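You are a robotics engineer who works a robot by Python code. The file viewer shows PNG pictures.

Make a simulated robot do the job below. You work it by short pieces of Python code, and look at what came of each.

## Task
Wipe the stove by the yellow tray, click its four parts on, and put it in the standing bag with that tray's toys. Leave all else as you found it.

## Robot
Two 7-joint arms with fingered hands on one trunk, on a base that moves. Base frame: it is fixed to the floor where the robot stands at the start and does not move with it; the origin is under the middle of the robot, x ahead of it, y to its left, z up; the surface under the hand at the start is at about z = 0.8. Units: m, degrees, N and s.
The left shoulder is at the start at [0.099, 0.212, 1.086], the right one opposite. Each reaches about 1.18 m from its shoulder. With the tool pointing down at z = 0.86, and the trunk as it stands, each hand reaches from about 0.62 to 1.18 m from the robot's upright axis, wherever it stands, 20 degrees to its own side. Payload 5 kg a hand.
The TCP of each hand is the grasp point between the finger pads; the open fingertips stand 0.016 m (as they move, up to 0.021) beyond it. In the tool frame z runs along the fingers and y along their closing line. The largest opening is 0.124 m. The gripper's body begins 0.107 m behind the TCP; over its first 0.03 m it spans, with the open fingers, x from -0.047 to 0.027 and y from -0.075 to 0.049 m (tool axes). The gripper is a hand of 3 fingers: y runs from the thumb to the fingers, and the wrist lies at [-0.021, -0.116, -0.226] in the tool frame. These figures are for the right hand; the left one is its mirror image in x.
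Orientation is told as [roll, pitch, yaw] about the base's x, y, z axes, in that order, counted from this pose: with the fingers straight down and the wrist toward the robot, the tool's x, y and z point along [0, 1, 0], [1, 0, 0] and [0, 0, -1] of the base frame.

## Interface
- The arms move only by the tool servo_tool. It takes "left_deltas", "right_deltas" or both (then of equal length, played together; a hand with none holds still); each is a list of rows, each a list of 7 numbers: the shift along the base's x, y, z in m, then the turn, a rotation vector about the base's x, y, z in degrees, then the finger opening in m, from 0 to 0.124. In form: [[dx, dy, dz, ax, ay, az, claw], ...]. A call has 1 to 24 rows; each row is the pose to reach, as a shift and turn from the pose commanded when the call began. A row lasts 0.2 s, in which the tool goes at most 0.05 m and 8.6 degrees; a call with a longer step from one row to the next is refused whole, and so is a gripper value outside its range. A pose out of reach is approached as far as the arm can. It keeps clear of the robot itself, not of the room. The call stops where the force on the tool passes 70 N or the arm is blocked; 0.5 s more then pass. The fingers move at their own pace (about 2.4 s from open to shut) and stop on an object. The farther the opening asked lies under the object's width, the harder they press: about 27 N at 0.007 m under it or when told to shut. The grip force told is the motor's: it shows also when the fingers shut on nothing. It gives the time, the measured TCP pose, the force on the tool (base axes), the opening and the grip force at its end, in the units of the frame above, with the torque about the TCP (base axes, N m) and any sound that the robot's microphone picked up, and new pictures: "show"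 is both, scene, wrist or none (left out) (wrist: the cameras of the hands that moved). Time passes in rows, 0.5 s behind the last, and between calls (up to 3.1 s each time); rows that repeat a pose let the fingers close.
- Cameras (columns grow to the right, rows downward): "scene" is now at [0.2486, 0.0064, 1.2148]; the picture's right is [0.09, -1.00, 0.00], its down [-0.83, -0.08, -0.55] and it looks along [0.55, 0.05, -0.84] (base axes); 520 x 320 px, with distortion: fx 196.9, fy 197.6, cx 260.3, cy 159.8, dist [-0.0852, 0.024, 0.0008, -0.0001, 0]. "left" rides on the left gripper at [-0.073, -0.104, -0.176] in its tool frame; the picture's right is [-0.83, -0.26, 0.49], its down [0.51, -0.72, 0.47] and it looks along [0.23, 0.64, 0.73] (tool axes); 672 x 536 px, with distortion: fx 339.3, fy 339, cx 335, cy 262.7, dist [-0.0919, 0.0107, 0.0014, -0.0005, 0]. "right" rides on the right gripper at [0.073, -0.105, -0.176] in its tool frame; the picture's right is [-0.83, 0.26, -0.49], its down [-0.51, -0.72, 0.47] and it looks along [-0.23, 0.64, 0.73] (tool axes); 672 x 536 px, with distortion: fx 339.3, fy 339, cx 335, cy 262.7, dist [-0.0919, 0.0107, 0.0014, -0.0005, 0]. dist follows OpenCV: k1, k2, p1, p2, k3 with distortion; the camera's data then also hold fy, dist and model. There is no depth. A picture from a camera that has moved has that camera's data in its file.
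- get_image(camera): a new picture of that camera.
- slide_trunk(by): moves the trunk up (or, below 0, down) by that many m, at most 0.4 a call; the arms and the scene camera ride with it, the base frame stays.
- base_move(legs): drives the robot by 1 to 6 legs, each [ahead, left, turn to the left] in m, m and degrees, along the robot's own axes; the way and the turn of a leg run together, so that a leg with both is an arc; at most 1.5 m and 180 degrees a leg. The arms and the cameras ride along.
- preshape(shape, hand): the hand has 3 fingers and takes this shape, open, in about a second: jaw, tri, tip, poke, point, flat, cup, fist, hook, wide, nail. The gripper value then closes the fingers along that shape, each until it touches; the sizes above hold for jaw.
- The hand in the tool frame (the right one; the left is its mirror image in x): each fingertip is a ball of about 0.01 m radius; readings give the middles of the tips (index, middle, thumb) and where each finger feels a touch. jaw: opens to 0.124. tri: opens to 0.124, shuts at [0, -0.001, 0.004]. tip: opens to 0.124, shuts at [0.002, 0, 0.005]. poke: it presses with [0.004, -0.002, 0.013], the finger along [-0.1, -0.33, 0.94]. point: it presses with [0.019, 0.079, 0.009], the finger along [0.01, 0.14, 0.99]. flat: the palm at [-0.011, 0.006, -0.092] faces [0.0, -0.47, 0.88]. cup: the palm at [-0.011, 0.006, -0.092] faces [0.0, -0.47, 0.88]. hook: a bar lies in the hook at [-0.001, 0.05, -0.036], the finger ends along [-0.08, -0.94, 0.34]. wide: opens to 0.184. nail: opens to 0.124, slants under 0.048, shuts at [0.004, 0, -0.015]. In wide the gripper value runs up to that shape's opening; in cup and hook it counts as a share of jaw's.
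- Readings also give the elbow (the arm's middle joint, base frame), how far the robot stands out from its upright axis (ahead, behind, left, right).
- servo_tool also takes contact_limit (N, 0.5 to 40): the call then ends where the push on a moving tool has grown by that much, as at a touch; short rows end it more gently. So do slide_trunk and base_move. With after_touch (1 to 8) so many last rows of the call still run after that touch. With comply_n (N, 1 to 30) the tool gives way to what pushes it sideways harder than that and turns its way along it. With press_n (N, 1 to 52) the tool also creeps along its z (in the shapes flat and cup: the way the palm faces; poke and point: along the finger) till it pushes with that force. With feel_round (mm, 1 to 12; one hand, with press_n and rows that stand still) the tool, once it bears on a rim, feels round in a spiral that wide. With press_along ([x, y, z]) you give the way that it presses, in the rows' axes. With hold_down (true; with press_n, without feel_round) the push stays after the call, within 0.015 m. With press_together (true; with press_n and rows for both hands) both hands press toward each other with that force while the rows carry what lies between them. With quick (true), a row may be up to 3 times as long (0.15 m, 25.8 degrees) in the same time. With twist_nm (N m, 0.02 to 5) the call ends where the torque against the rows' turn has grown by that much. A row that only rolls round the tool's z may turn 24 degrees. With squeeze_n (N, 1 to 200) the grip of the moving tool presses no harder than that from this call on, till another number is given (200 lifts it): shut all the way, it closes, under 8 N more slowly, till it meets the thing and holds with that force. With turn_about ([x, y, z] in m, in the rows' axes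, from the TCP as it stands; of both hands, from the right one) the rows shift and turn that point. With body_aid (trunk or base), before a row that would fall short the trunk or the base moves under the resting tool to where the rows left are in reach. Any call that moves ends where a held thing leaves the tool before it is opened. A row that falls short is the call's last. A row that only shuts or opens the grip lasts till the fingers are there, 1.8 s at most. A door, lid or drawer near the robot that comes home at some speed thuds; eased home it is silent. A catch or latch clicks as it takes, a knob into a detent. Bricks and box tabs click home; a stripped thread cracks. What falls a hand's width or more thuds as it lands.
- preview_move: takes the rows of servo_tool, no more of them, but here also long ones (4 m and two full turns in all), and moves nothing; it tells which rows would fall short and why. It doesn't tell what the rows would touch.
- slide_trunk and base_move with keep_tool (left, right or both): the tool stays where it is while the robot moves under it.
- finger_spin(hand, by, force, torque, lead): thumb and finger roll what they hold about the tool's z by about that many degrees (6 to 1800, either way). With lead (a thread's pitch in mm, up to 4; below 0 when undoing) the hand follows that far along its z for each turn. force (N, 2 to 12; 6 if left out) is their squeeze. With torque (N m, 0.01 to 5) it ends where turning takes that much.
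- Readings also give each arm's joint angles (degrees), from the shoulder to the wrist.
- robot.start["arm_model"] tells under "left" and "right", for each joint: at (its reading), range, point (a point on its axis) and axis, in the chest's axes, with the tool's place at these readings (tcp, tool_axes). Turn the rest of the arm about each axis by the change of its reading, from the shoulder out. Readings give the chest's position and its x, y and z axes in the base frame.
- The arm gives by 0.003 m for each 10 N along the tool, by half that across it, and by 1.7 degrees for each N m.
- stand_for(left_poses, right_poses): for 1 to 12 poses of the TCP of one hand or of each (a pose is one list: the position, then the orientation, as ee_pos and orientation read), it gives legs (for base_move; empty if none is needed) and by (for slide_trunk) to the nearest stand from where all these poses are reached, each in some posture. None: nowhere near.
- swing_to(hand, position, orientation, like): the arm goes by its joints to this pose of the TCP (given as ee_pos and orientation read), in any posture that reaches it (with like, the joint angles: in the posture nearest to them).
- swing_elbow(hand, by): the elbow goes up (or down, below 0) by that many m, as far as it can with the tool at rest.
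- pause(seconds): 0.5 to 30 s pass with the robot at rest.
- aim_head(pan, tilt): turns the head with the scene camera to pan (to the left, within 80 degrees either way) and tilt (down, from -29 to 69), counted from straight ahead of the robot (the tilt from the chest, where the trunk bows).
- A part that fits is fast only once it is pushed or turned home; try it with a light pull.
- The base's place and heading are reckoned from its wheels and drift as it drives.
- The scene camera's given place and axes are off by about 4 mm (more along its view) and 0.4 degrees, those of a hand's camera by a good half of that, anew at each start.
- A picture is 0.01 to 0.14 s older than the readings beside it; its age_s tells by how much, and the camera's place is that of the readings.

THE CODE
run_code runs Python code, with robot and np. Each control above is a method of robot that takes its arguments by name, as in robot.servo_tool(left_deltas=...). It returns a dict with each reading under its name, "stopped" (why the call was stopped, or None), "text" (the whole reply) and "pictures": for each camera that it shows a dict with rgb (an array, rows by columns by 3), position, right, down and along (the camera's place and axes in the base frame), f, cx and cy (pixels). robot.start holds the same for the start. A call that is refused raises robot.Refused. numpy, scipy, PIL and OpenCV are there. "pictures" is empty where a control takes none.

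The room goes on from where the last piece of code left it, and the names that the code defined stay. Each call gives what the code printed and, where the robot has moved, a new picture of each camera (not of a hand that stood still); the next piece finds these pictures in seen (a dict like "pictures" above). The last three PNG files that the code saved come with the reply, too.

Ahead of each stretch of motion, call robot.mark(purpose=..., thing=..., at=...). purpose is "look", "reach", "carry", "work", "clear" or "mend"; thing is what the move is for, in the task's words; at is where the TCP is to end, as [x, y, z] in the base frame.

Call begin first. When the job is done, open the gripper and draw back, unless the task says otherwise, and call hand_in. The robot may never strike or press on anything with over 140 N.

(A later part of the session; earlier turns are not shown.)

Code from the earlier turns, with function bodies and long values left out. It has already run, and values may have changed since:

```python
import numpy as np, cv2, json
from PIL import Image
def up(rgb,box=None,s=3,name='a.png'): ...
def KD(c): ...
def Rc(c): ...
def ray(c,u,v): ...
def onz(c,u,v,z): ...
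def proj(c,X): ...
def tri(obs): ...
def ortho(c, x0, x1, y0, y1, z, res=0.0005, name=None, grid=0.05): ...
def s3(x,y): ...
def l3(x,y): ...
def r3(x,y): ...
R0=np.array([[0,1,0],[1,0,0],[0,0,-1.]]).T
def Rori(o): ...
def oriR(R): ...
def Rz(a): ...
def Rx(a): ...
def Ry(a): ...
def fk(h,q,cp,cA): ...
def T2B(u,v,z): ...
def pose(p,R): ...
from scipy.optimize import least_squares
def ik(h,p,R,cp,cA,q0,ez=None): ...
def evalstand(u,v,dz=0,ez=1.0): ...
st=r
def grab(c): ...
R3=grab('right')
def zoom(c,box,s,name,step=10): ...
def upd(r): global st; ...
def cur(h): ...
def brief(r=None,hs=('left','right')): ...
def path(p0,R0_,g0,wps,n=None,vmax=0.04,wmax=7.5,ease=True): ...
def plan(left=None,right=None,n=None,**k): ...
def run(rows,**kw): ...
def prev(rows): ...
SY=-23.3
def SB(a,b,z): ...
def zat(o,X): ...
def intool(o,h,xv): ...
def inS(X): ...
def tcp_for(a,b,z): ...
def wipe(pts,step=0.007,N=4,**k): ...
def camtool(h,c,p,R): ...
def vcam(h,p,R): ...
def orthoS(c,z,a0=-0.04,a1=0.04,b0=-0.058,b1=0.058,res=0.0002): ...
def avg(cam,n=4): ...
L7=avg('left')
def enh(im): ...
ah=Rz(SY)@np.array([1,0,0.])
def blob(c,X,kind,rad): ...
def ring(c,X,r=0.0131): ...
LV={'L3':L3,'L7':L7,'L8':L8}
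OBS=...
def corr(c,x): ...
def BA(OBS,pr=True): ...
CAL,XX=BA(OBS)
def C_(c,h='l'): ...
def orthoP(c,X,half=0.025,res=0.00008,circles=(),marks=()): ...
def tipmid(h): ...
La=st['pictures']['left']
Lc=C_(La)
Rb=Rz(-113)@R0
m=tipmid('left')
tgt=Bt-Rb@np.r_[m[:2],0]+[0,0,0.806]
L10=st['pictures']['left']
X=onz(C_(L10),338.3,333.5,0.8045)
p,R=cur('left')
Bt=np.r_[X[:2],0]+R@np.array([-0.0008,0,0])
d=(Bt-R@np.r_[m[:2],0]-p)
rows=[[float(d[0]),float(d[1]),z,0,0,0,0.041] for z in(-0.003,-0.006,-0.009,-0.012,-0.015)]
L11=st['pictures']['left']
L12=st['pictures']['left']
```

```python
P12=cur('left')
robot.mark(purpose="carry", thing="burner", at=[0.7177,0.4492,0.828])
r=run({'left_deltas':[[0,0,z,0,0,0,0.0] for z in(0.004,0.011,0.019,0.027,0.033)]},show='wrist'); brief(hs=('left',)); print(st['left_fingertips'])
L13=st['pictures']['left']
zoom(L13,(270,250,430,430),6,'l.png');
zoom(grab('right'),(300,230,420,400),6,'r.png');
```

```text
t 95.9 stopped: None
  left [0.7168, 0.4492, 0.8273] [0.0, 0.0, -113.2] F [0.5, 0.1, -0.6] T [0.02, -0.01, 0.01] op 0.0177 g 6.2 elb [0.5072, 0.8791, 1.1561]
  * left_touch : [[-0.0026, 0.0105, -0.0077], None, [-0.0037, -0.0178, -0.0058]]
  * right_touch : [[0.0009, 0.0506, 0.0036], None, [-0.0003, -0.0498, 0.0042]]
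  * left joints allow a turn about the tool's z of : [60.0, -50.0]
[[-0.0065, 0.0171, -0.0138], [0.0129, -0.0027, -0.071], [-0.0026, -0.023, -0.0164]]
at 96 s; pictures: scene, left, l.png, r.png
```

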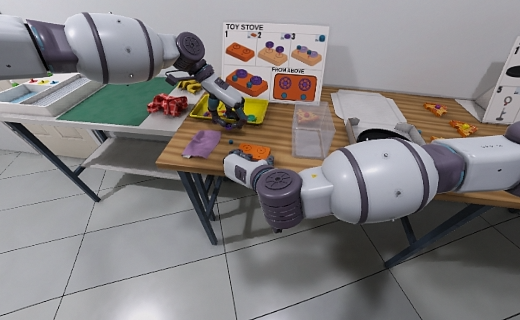

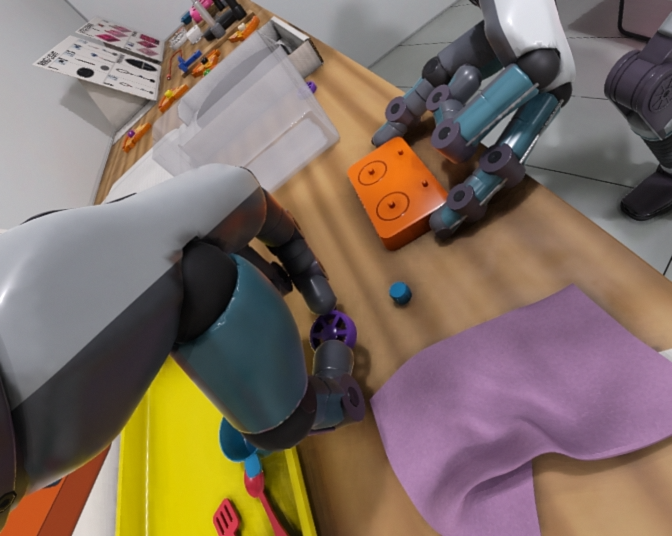

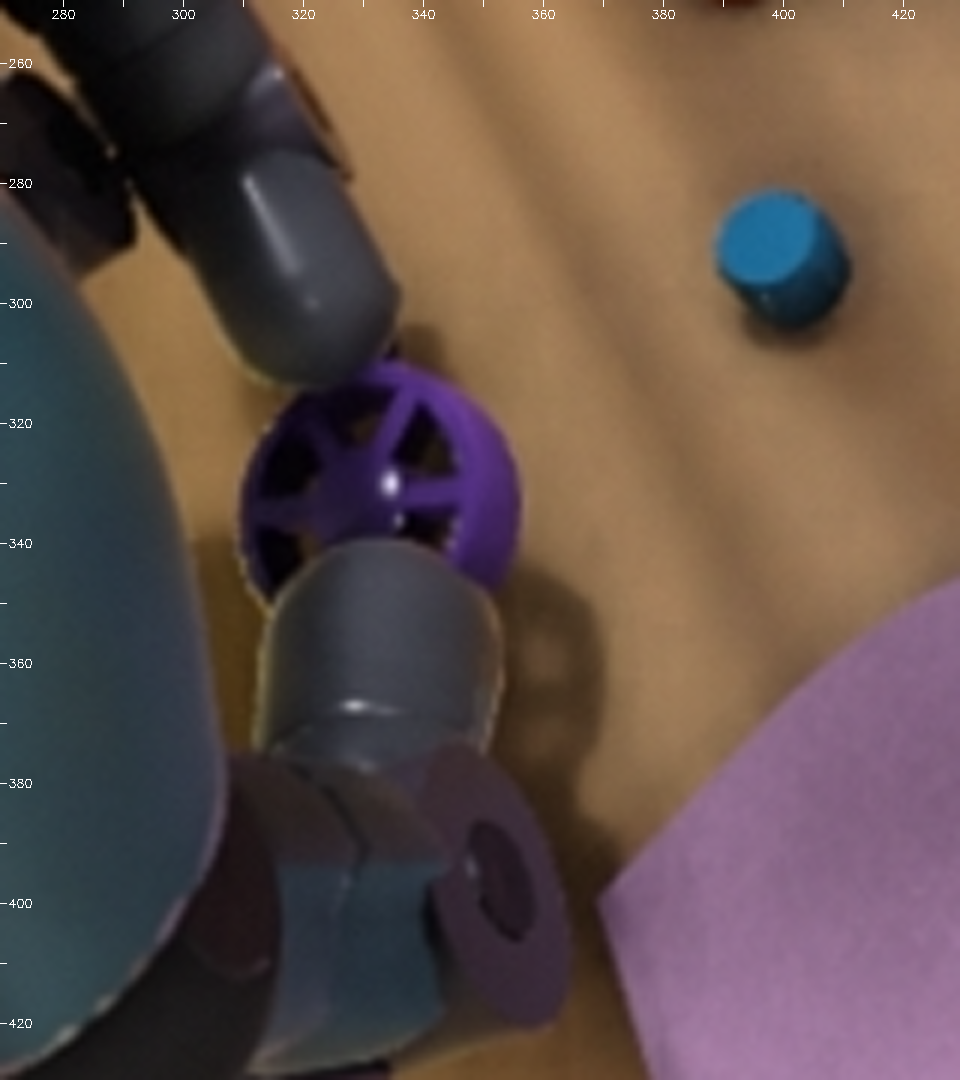

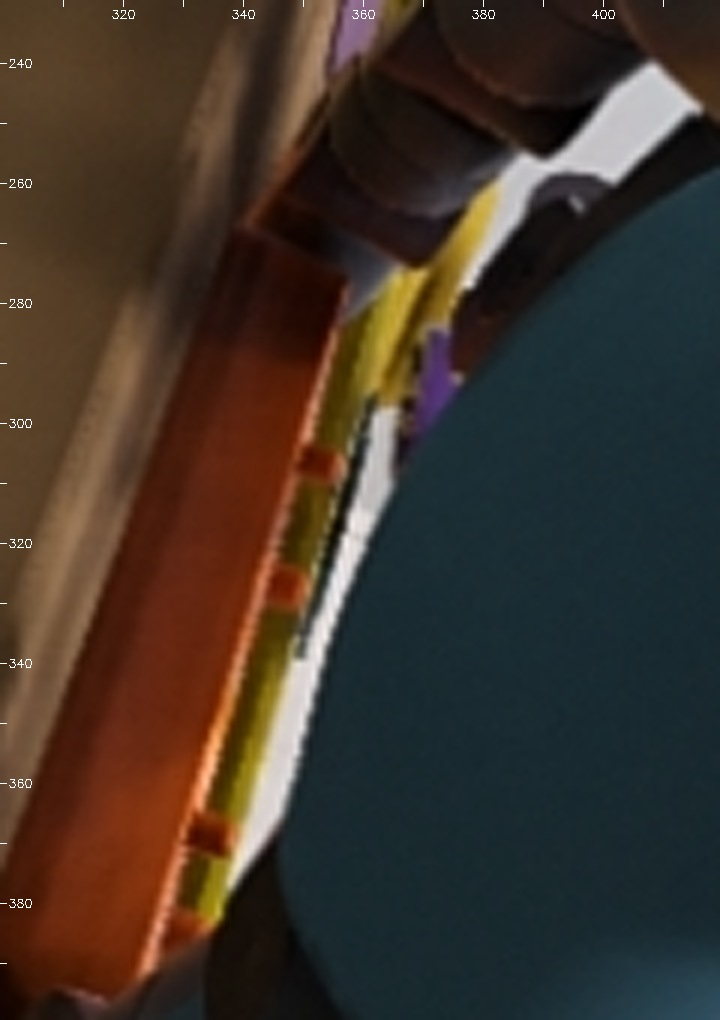

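```python
P13=cur('left')
for n,c in(('L10',L10),('L11',L11),('L13',L13)):
    b=blob(c,XX['knob1']+[0,0,.002],'knob',.009); OBS['knob1'].append(b[0]+('l',))
    for f in('BL','BR'):
        Y,o,s=ring(C_(c),XX[f]); OBS[f].append((c,o[1],o[2],'l'))
def BA(OBS,ZF={},TP=[],pr=True):
    names=[n for n in OBS if len(OBS[n])>=2]; X0=np.array([tri([o[:3] for o in OBS[n]])[0] for n in names])
    def f(v):
        cal={'l':v[:6],'r':v[6:12]}; X=v[12:].reshape(-1,3); e=[]
        for n,x in zip(names,X):
            for c,u,w,h in OBS[n]: e+=list((proj(corr(c,cal[h]),x)[0]-[u,w])/1.0)
            if n in ZF: e.append((x[2]-ZF[n])/0.0004)
        for c,u,w,h,x in TP: e+=list((proj(corr(c,cal[h]),x)[0]-[u,w])/0.7)
        for h in 'lr': e+=list(cal[h][:3]/[0.002,0.002,0.003])+list(cal[h][3:]/np.radians(.25))
        return np.array(e)
    s=least_squares(f,np.r_[np.zeros(12),X0.ravel()],x_scale=0.001,loss='soft_l1')
    cal={'l':s.x[:6],'r':s.x[6:12]}; X=dict(zip(names,s.x[12:].reshape(-1,3)))
    if pr:
        for h in 'lr': print(h,cal[h][:3]*1000,np.degrees(cal[h][3:]))
        for n in names: print(n,X[n],[tuple(np.round(proj(corr(c,cal[h]),X[n])[0]-[u,w],1).tolist()) for c,u,w,h in OBS[n]])
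        print([np.round(proj(corr(c,cal[h]),x)[0]-[u,w],1) for c,u,w,h,x in TP])
    return cal,X
TZ=0.7995
ZF={'knob1':TZ+.0055,'burner1':TZ+.0038,'BL':TZ+.0152,'BR':TZ+.0152,'BL0':TZ+.0152,'BR0':TZ+.0152}
TP=[(L12,323.9,330.0,'l',P12[0]+P12[1]@np.array([-0.0036,-0.0014,-0.0116]))]
CAL,XX=BA(OBS,ZF,TP)
for f in('BL','BR'): print(f,ring(C_(L13),XX[f])[0])
hub=onz(C_(L13),328.3,333.3,P13[0][2]+0.0067); print('hub in tool',P13[1].T@(hub-P13[0]))
```

```text
l [ 3.8754 -2.8752  1.2513] [-0.1342 -0.4111  0.1498]
r [ 0.9563 -0.9151 -4.5774] [ 0.0039  0.0255 -0.0588]
knob1 [0.6662 0.4533 0.8049] [(-0.0, 0.4), (-0.0, 0.2), (-0.7, 0.7), (-0.8, -0.8), (1.7, -1.2), (0.3, 2.0), (-0.6, 0.5), (-0.2, 0.3), (1.1, -0.2), (-0.5, -1.0), (0.7, 0.8), (-0.2, -0.5)]
burner1 [0.7134 0.4503 0.8032] [(0.0, 0.4), (0.3, -0.6), (-0.7, -0.0), (0.2, 0.4), (-0.5, -0.1), (0.1, 0.3), (0.3, -0.4)]
BL [0.6179 0.4043 0.8145] [(-0.3, -0.3), (-0.8, 0.0), (0.6, 1.4), (-1.0, -0.2), (0.7, -0.0), (-0.3, -1.6), (0.3, 1.0), (0.1, -1.0)]
BL0 [0.6184 0.4025 0.8147] [(0.1, 0.2), (0.1, -0.1), (0.1, 0.0)]
BR [0.6001 0.3623 0.8147] [(-0.0, 0.2), (-0.8, 0.2), (-0.8, 0.2), (0.5, 0.1), (-0.2, -1.1), (0.6, 1.2), (0.4, -0.8)]
BR0 [0.6007 0.3601 0.8147] [(0.3, -0.1), (-0.1, -0.1), (0.1, 0.3)]
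pegBL [0.6186 0.4026 0.8182] [(-0.1, -0.2), (0.2, 0.1), (-0.0, 0.0)]
pegBR [0.6006 0.3602 0.8177] [(-0.1, 0.3), (0.1, -0.1), (-0.0, -0.1), (-0.4, 0.2)]
pegKL [0.592  0.4139 0.8183] [(-0.2, 0.4), (0.1, -0.2), (-0.1, -0.1), (-0.5, 0.3)]
pegKR [0.574  0.3714 0.8179] [(-0.2, -0.1), (0.3, 0.4), (-0.0, 0.0), (-0.6, -0.0)]
[array([ 1.5, -0.5])]
BL [0.6187 0.405  0.8145]
BR [0.6009 0.3626 0.8147]
hub in tool [-0.0025 -0.003  -0.0067]
at 96 s; pictures: none, as the robot has not moved
```

```python
hubT=np.array([-0.0028,-0.0032,-0.0067])
p,R=cur('left')
tgt=np.array([0.6183,0.4046,0])-R@np.r_[hubT[:2],0]+[0,0,0.8265]
robot.mark(purpose="carry", thing="burner", at=[float(x) for x in tgt])
rows=plan(left=[((p+tgt)/2+[0,0,0.008],R,0.0),(tgt,R,0.0)],vmax=0.018)
r=run(rows,show='wrist'); brief(hs=('left',)); print(tgt,st['left_fingertips'])
L14=avg('left',2); R14=avg('right',2); P14=cur('left')
zoom(L14,(270,250,430,430),6,'l.png');
zoom(R14,(310,280,400,400),9,'r.png');
```

```text
t 98.1 stopped: None
  left [0.6212, 0.4025, 0.827] [0.0, 0.0, -113.1] F [0.5, -0.1, -0.2] T [-0.05, 0.02, 0.0] op 0.0177 g 6.3 elb [0.4981, 0.8832, 1.1772]
  * left_touch : [[-0.003, 0.0099, -0.0083], None, [-0.0041, -0.0169, -0.0061]]
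  * right_touch : [[0.001, 0.0515, 0.0043], None, [0.0003, -0.0492, 0.004]]
  * left joints allow a turn about the tool's z of : [70.0, -40.0]
[0.6196 0.4006 0.8265] [[-0.0065, 0.0171, -0.0138], [0.0129, -0.0027, -0.071], [-0.0026, -0.023, -0.0164]]
at 98 s; pictures: scene, left, l.png, r.png
```

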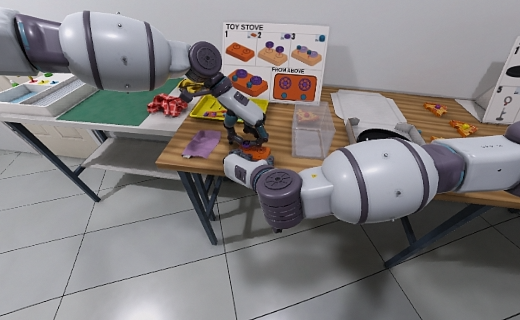

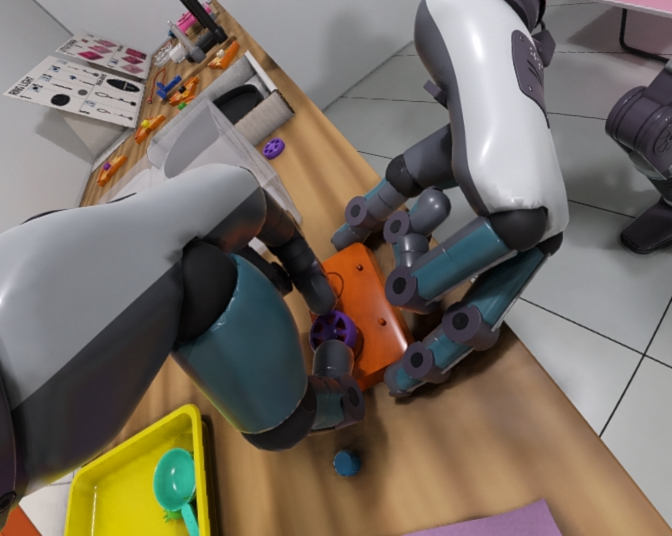

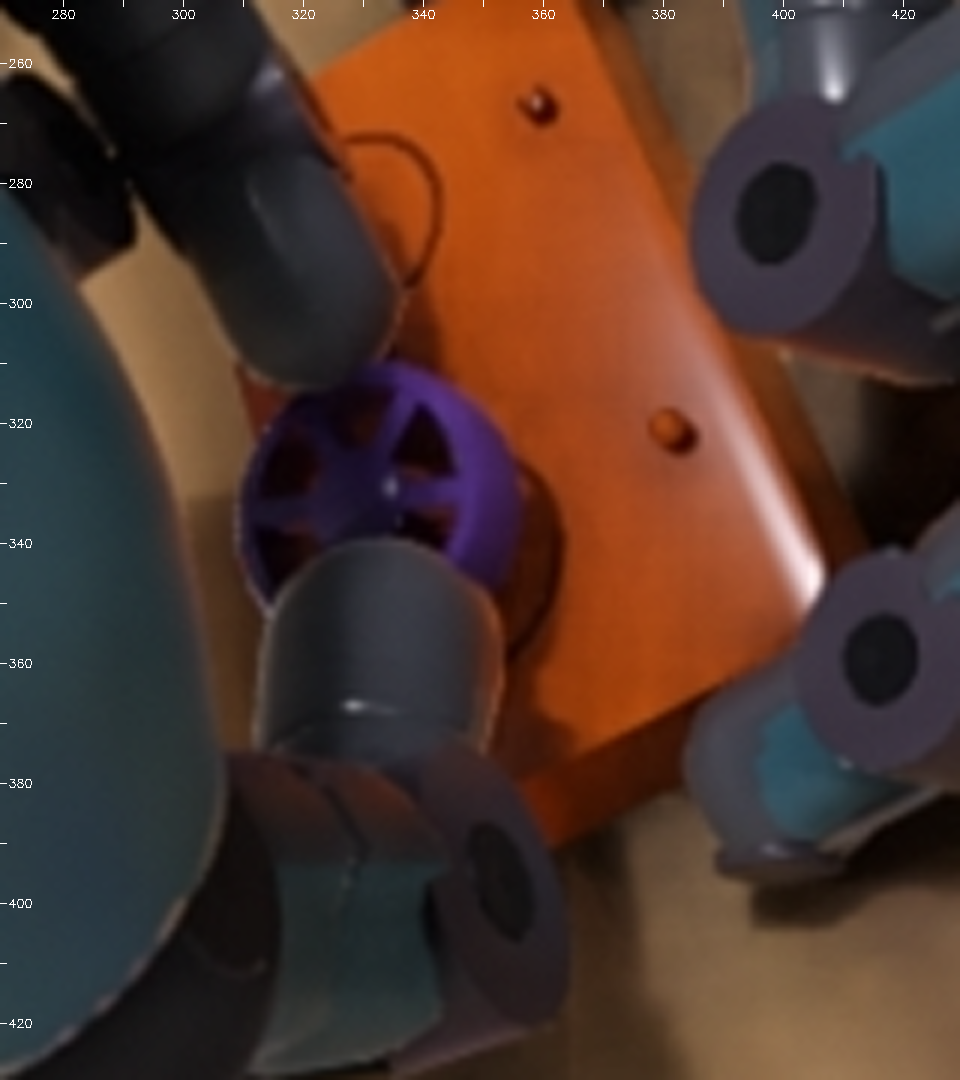

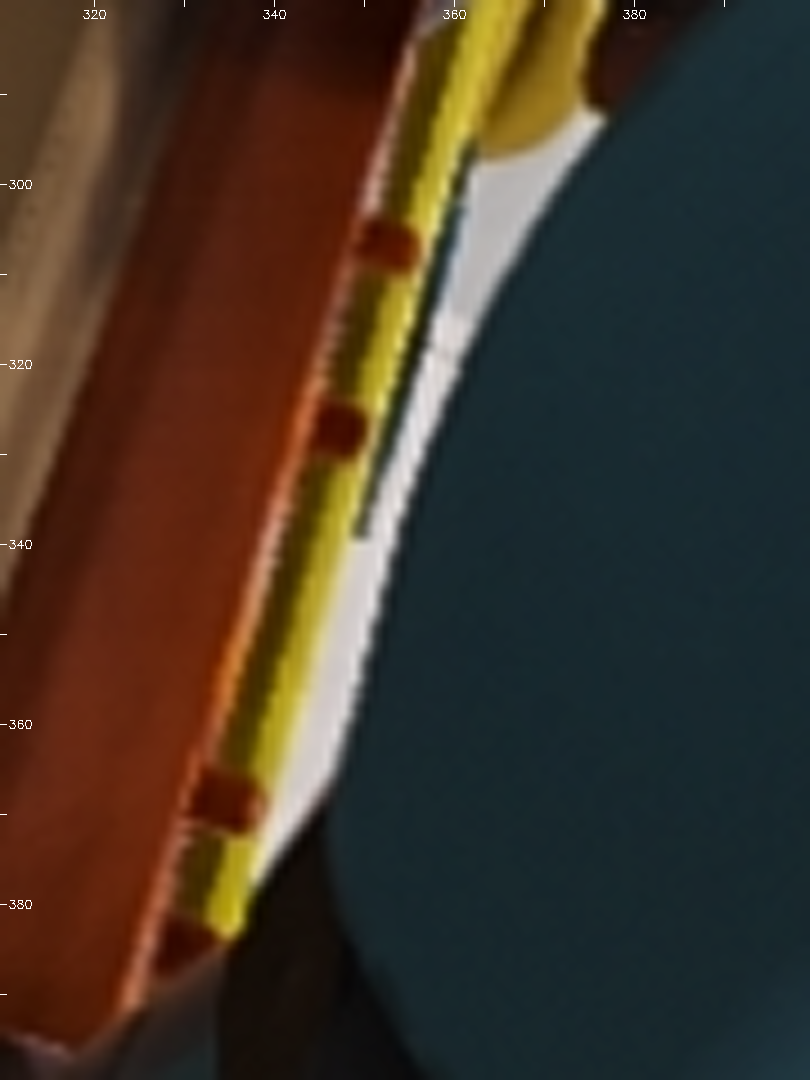

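```python
c=C_(L14); ZT=TZ+0.0152
KL=onz(c,380.8,320.4,ZT+.0042); KR=onz(c,358.6,266.3,ZT+.0042)
b_=(KL-KR)/np.linalg.norm(KL-KR); a_=np.array([b_[1],-b_[0],0]); print(KL,KR,np.linalg.norm(KL-KR),np.degrees(np.arctan2(a_[1],a_[0])))
print(np.linalg.norm(XX['pegBL']-XX['pegKL']),np.linalg.norm(XX['pegBR']-XX['pegKR']),np.linalg.norm(XX['pegKL']-XX['pegKR']),np.linalg.norm(XX['BL']-XX['BR']))
BL=KL+0.0288*a_; BR=KR+0.0288*a_; print('BL',BL)
hub=onz(c,328.3,333.3,P14[0][2]+0.007); print('hub',hub,'diff',inS(BL)-inS(hub))
Image.fromarray(np.hstack([orthoP(c,np.r_[BL[:2],ZT],circles=(.0131,)),orthoP(c,hub,circles=(.0141,.0115,.0055))])).save('l.png')
Image.fromarray(np.hstack([orthoP(c,np.r_[BR[:2],ZT],circles=(.0131,)),orthoP(C_(L12),onz(C_(L12),323.9,330,TZ+.0076),circles=(.0141,.0115,.0055))])).save('s.png')
```

```text
[0.5921 0.4163 0.8189] [0.5741 0.3744 0.8189] 0.04556700473480093 -23.202416899373272
0.028902855551504517 0.028841183528913992 0.04613250930638078 0.04561301956407147
BL [0.6185 0.4049 0.8189]
hub [0.6188 0.4039 0.834 ] diff [-0.0007  0.0009 -0.0151]
at 98 s; pictures: l.png, s.png
```

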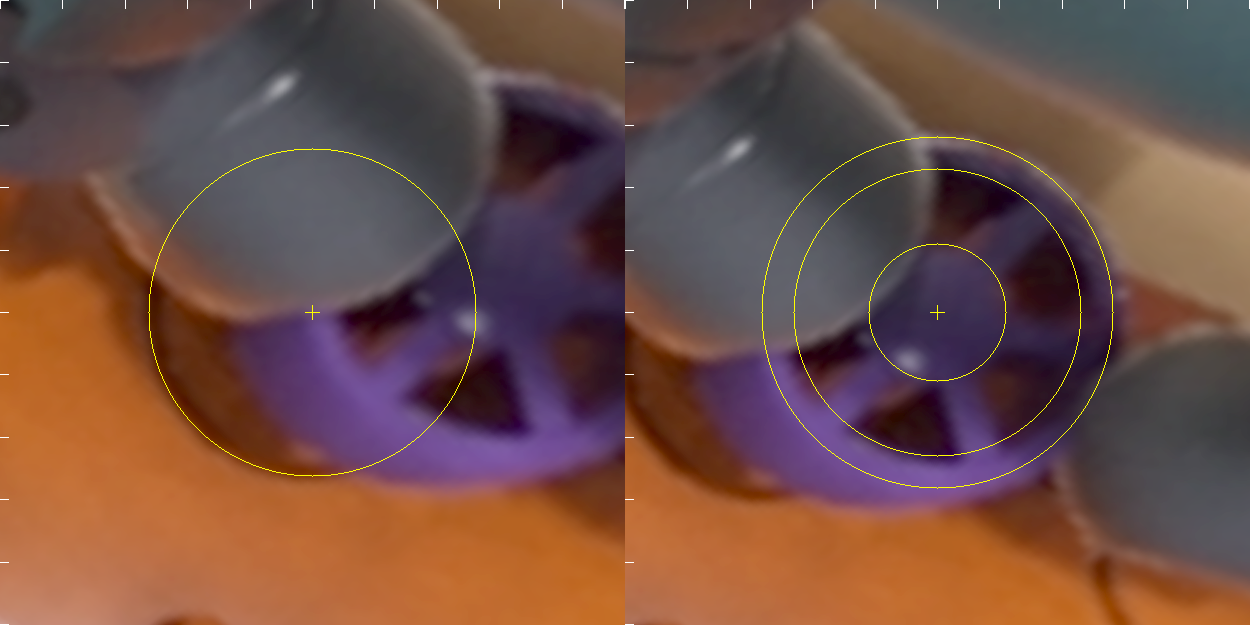

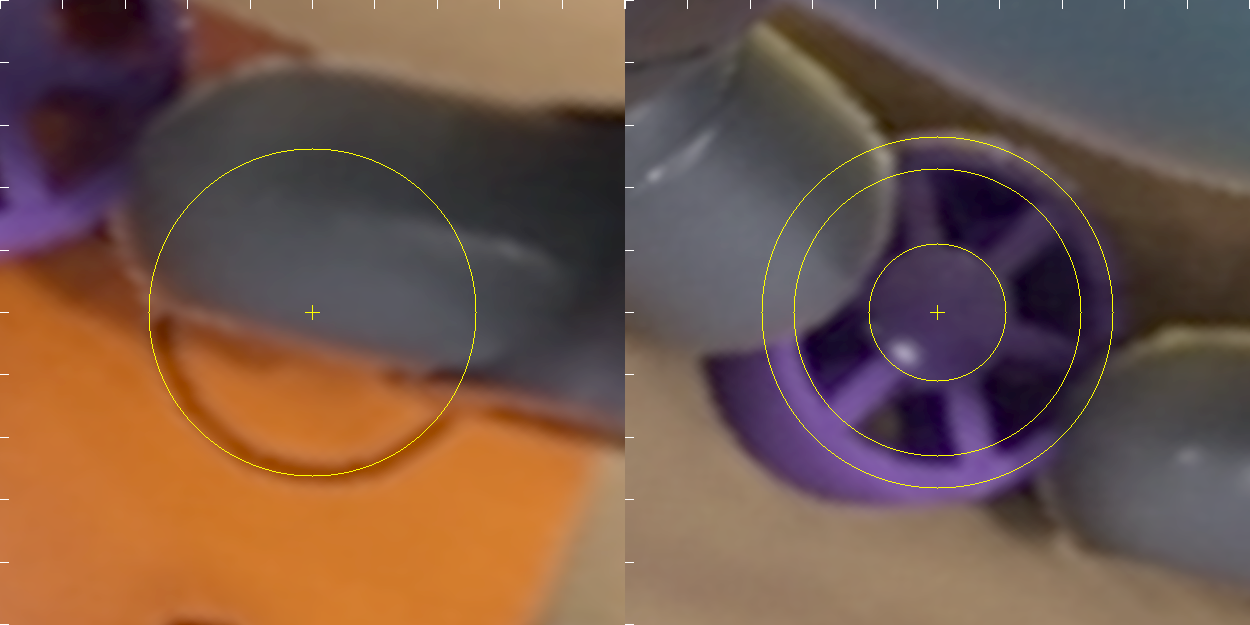

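```python
d=Rz(SY)@np.array([-0.0007,0.0012,0])
r=run({'left_deltas':[[float(d[0]),float(d[1]),z,0,0,0,0.0] for z in(-0.003,-0.006)]},show='wrist'); brief(hs=('left',))
L15=avg('left',2); R15=avg('right',3); P15=cur('left')
zoom(L15,(270,250,430,430),6,'l.png');
def gam(c,g=0.6):
    d=dict(c); d['rgb']=np.clip(255*(c['rgb']/255.)**g,0,255).astype(np.uint8); return d
zoom(gam(R15),(310,280,400,400),9,'r.png');
```

```text
t 98.7 stopped: None
  left [0.6216, 0.4026, 0.8215] [0.0, 0.0, -113.2] F [0.4, -0.5, -0.2] T [0.04, -0.01, 0.03] op 0.0177 g 6.6 elb [0.503, 0.8846, 1.1718]
  * left_touch : [[-0.0028, 0.0103, -0.0087], None, [-0.0045, -0.017, -0.0068]]
  * right_touch : [[0.0014, 0.0506, 0.004], None, [-0.0009, -0.0489, 0.0036]]
  * left joints allow a turn about the tool's z of : [70.0, -40.0]
at 99 s; pictures: scene, left, l.png, r.png
```

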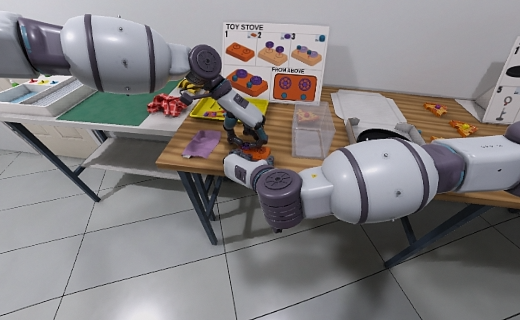

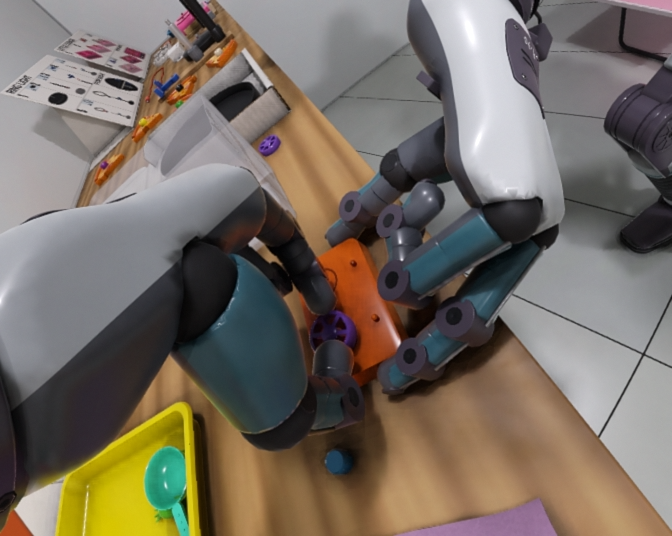

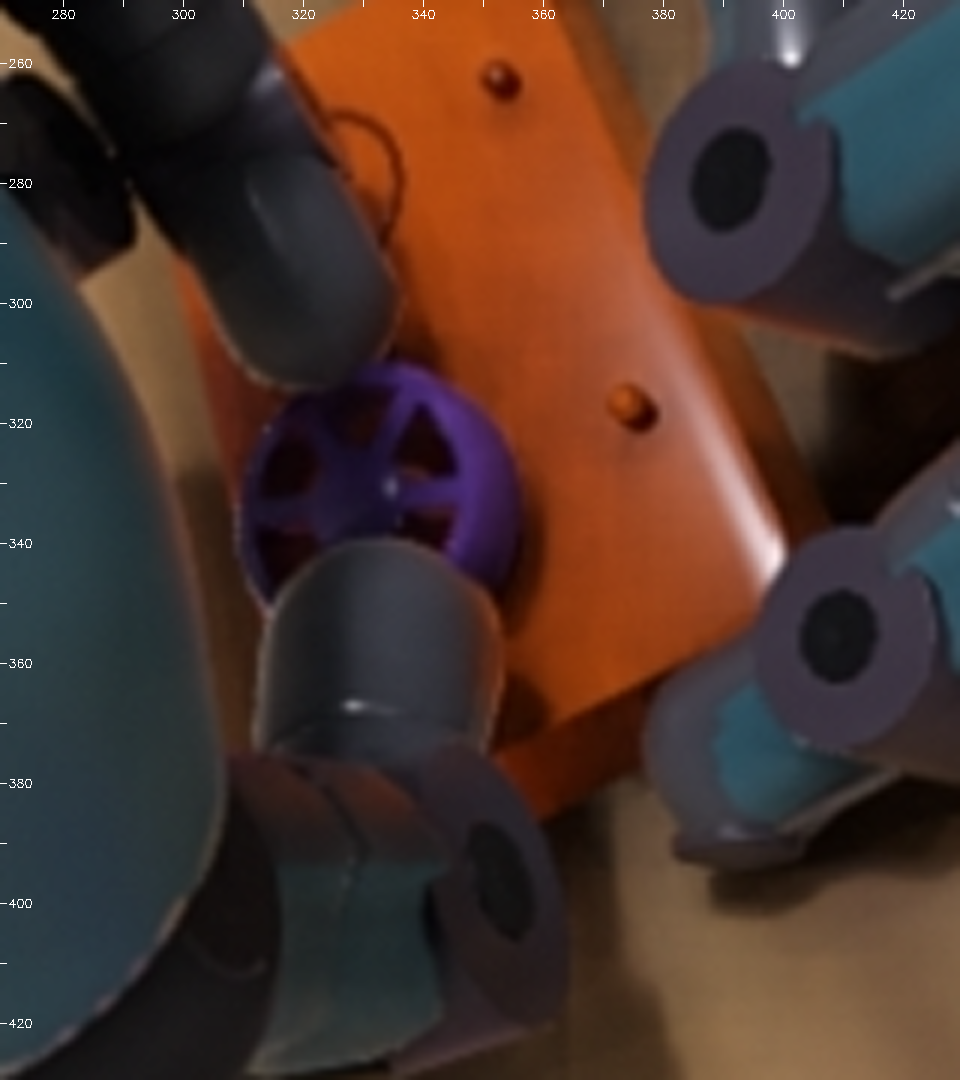

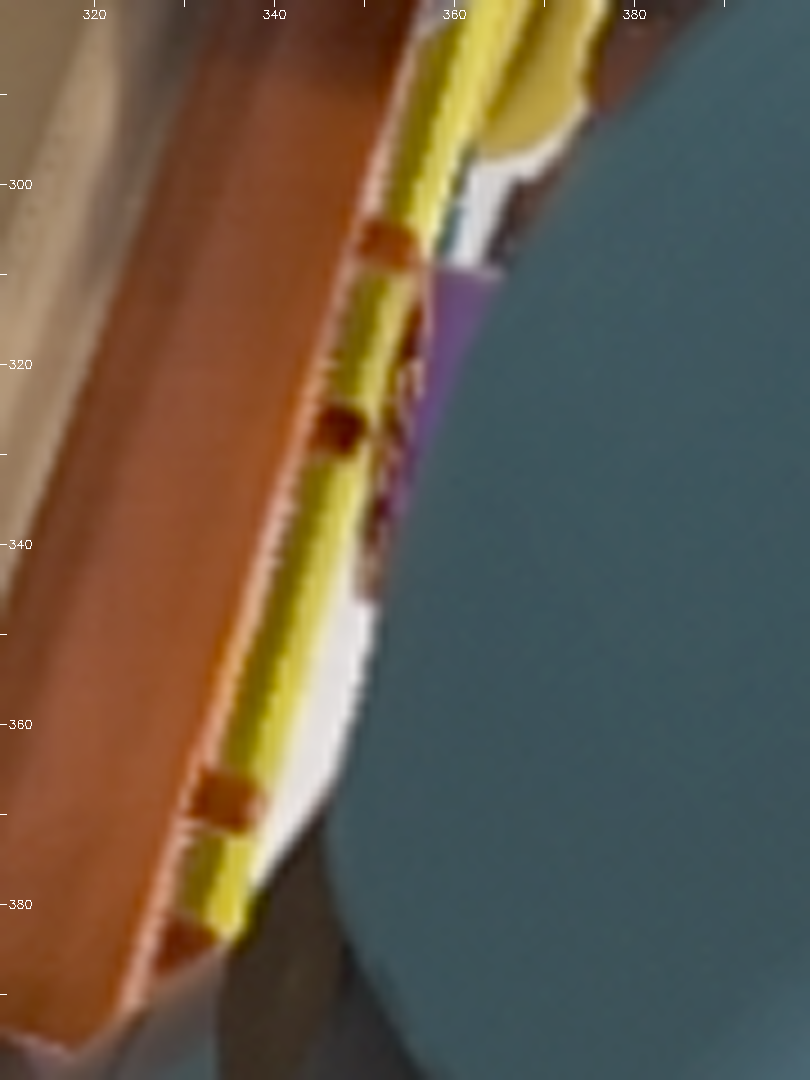

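```python
c=C_(L15)
KL=onz(c,373.9,316.3,ZT+.0042); KR=onz(c,352.3,261.8,ZT+.0042)
b_=(KL-KR)/np.linalg.norm(KL-KR); a_=np.array([b_[1],-b_[0],0]); print(KL,KR,np.linalg.norm(KL-KR),np.degrees(np.arctan2(a_[1],a_[0])))
BL=KL+0.0288*a_; BR=KR+0.0288*a_; print('BL',BL)
for zt in(.0065,.007,.0075):
    hub=onz(c,328.3,333.3,P15[0][2]+zt); print('hub',hub,'diff',inS(BL)-inS(hub))
cr=C_(R15,'r')
pt=zat((cr,350,327.8),BL); e1=zat((cr,357.5,308.3),BL); e2=zat((cr,349.5,345.7),BL)
print(inS(pt),inS(e1),inS(e2),'peg - centre',inS(pt)-inS((e1+e2)/2),np.linalg.norm(e1-e2))
```

```text
[0.5917 0.417  0.8189] [0.5737 0.3754 0.8189] 0.04530987913222505 -23.364002086030748
BL [0.6181 0.4056 0.8189]
hub [0.6174 0.4066 0.828 ] diff [ 0.0011 -0.0006 -0.0091]
hub [0.6173 0.4069 0.8285] diff [ 0.0013 -0.0009 -0.0096]
hub [0.6172 0.4073 0.829 ] diff [ 0.0015 -0.0012 -0.0101]
[0.0071 0.0262 0.8199] [-0.0015  0.039   0.8212] [0.013  0.015  0.8231] peg - centre [ 0.0014 -0.0008 -0.0023] 0.02812691839200233
at 99 s; pictures: none, as the robot has not moved
```

```python
robot.mark(purpose="work", thing="burner (click on the stove)", at=[0.622,0.402,0.813])
d=Rz(SY)@np.array([0.0012,-0.0006,0]); rv=ah*4.0
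rows=[[float(d[0]),float(d[1]),z,float(rv[0]),float(rv[1]),0,0.0] for z in(-0.0005,-0.0015,-0.003,-0.0045,-0.006,-0.0075,-0.009)]
r=run({'left_deltas':rows},contact_limit=4,show='wrist'); brief()
L16=avg('left',2); R16=avg('right',3); P16=cur('left')
zoom(L16,(270,250,430,430),6,'l.png');
zoom(gam(R16),(310,280,400,400),9,'r.png');
```

```text
t 100.4 stopped: None
  left [0.621, 0.4016, 0.8139] [0.1, 4.0, -113.1] F [0.6, 1.0, 3.7] T [0.05, -0.02, -0.01] op 0.0176 g 6.1 elb [0.505, 0.8677, 1.1871]
  right [0.585, 0.3944, 0.8125] [-65.8, 0.3, 66.9] F [1.5, 0.3, -0.5] T [-0.02, 0.01, 0.0] op 0.0926 g 17.8 elb [0.2988, -0.065, 1.0196]
  * left_touch : [[-0.003, 0.0108, -0.0079], None, [-0.0044, -0.016, -0.0068]]
  * right_touch : [[0.0001, 0.051, 0.005], None, [-0.0001, -0.0488, 0.0044]]
  * left joints allow a turn about the tool's z of : [60.0, -40.0]
  * heard : snap
at 100 s; pictures: scene, left, l.png, r.png
```

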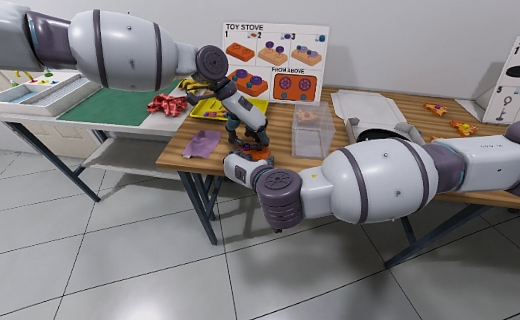

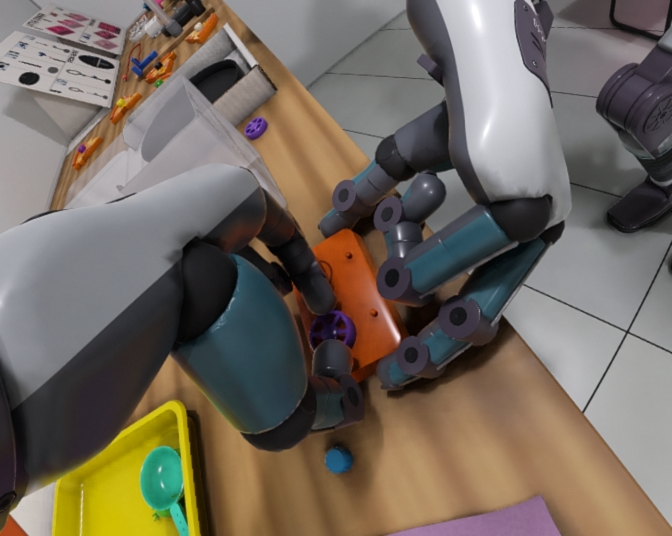

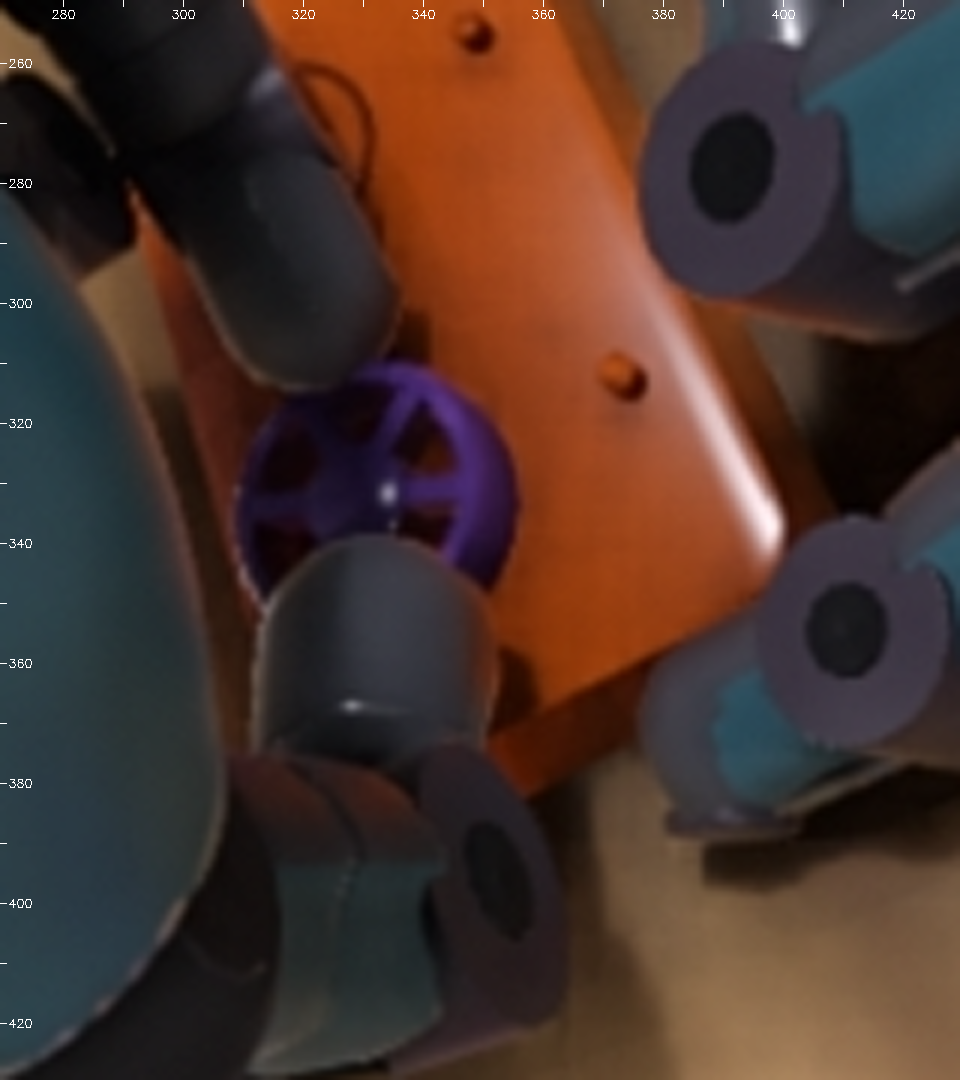

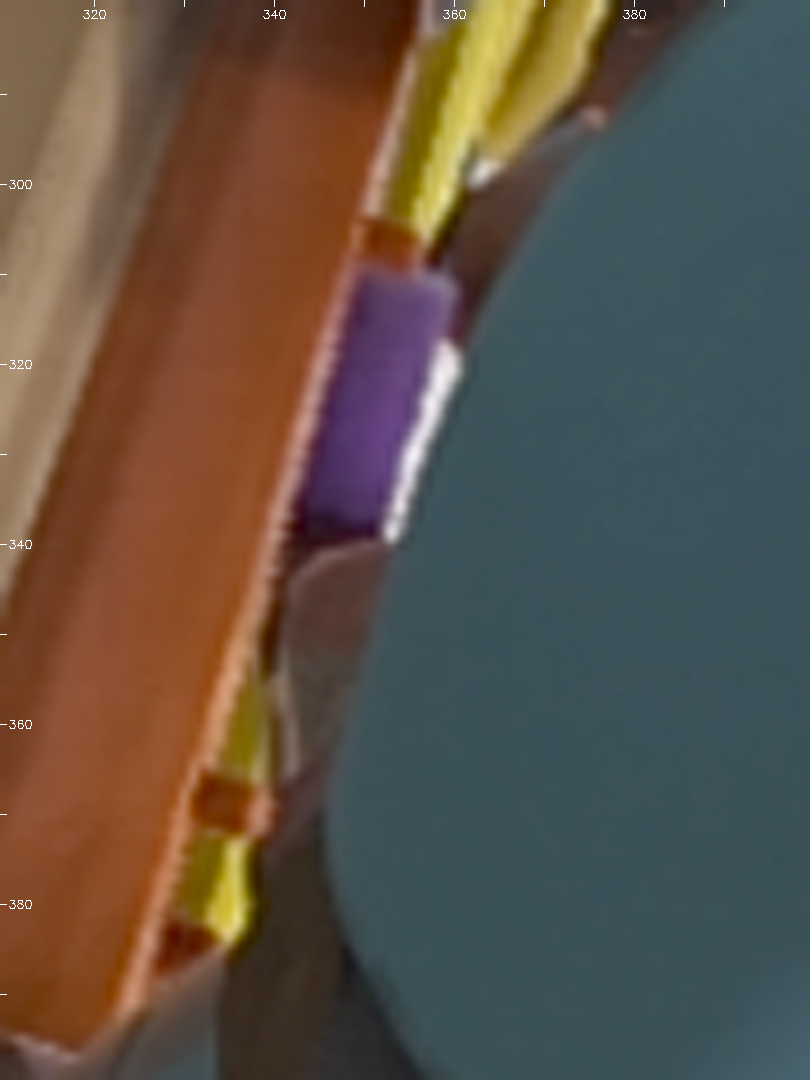

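```python
r=run({'left_deltas':[[0,0,z,0,0,0,0.0] for z in(0.001,0.002,0.003,0.003,0.003)]},show='wrist'); brief()
zoom(gam(grab('right')),(310,280,400,400),9,'r.png');
```

```text
t 101.5 stopped: None
  left [0.6206, 0.4015, 0.8145] [0.1, 4.0, -113.1] F [-0.5, -0.9, -0.7] T [0.03, -0.01, 0.01] op 0.0173 g 5.8 elb [0.5054, 0.8673, 1.1864]
  right [0.5851, 0.3945, 0.8129] [-65.8, 0.2, 66.9] F [1.3, 1.0, 0.0] T [-0.01, 0.02, 0.01] op 0.0926 g 17.8 elb [0.2931, -0.0635, 1.02]
  * left_mean force : [-0.04, -0.22, -0.45]
  * left_touch : [[-0.0031, 0.0112, -0.008], None, [-0.004, -0.0155, -0.0065]]
  * right_mean force : [-0.23, 0.38, 0.51]
  * right_touch : [[-0.0003, 0.051, 0.0055], None, [-0.0005, -0.0487, 0.0038]]
  * left joints allow a turn about the tool's z of : [60.0, -40.0]
at 102 s; pictures: scene, r.png
```

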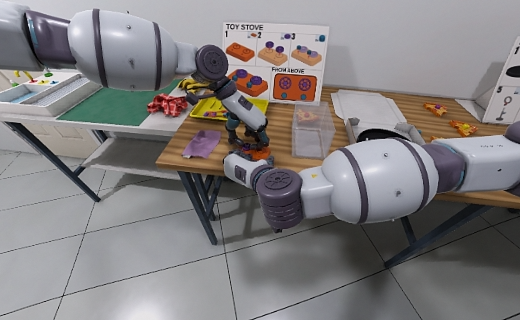

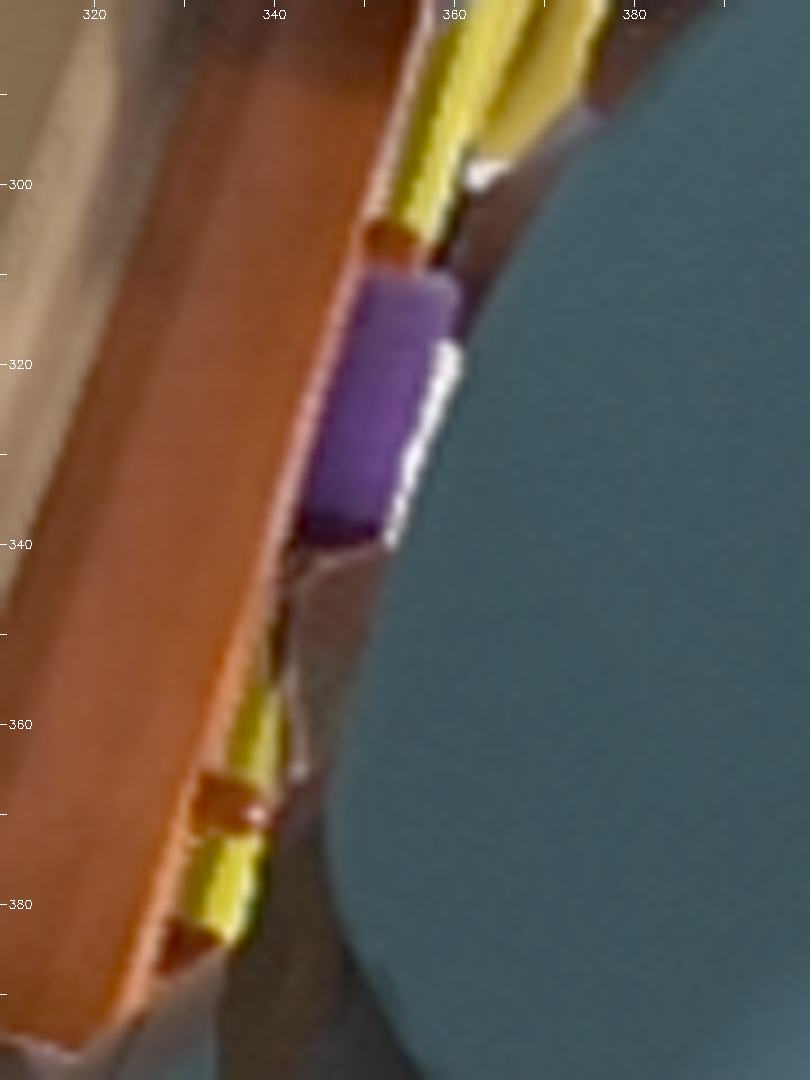

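```python
Sx=avg('scene',3)
zs_=zoom(Sx,(280,85,420,195),9,'s.png')
zl_=zoom(L7,(140,30,360,250),5,'l.png')
zr_=zoom(R3,(230,270,440,536),4,'r.png')
b1=blob(C_(R3,'r'),np.array([.523,.135,.803]),'b',.016); b2=blob(C_(LV['W7']),np.array([.523,.135,.803]),'b',.016); b3=blob(C_(L7),np.array([.523,.135,.803]),'b',.016)
print(tri([b1[0],b2[0],b3[0]]),[onz(*b[0],0.8033) for b in(b1,b2,b3)])
```

```text
(array([0.5198, 0.1333, 0.8045]), [0.0005, 0.0003, 0.0004]) [array([0.5202, 0.1322, 0.8033]), array([0.5192, 0.1313, 0.8033]), array([0.5192, 0.1324, 0.8033])]
at 102 s; pictures: s.png, l.png, r.png
```

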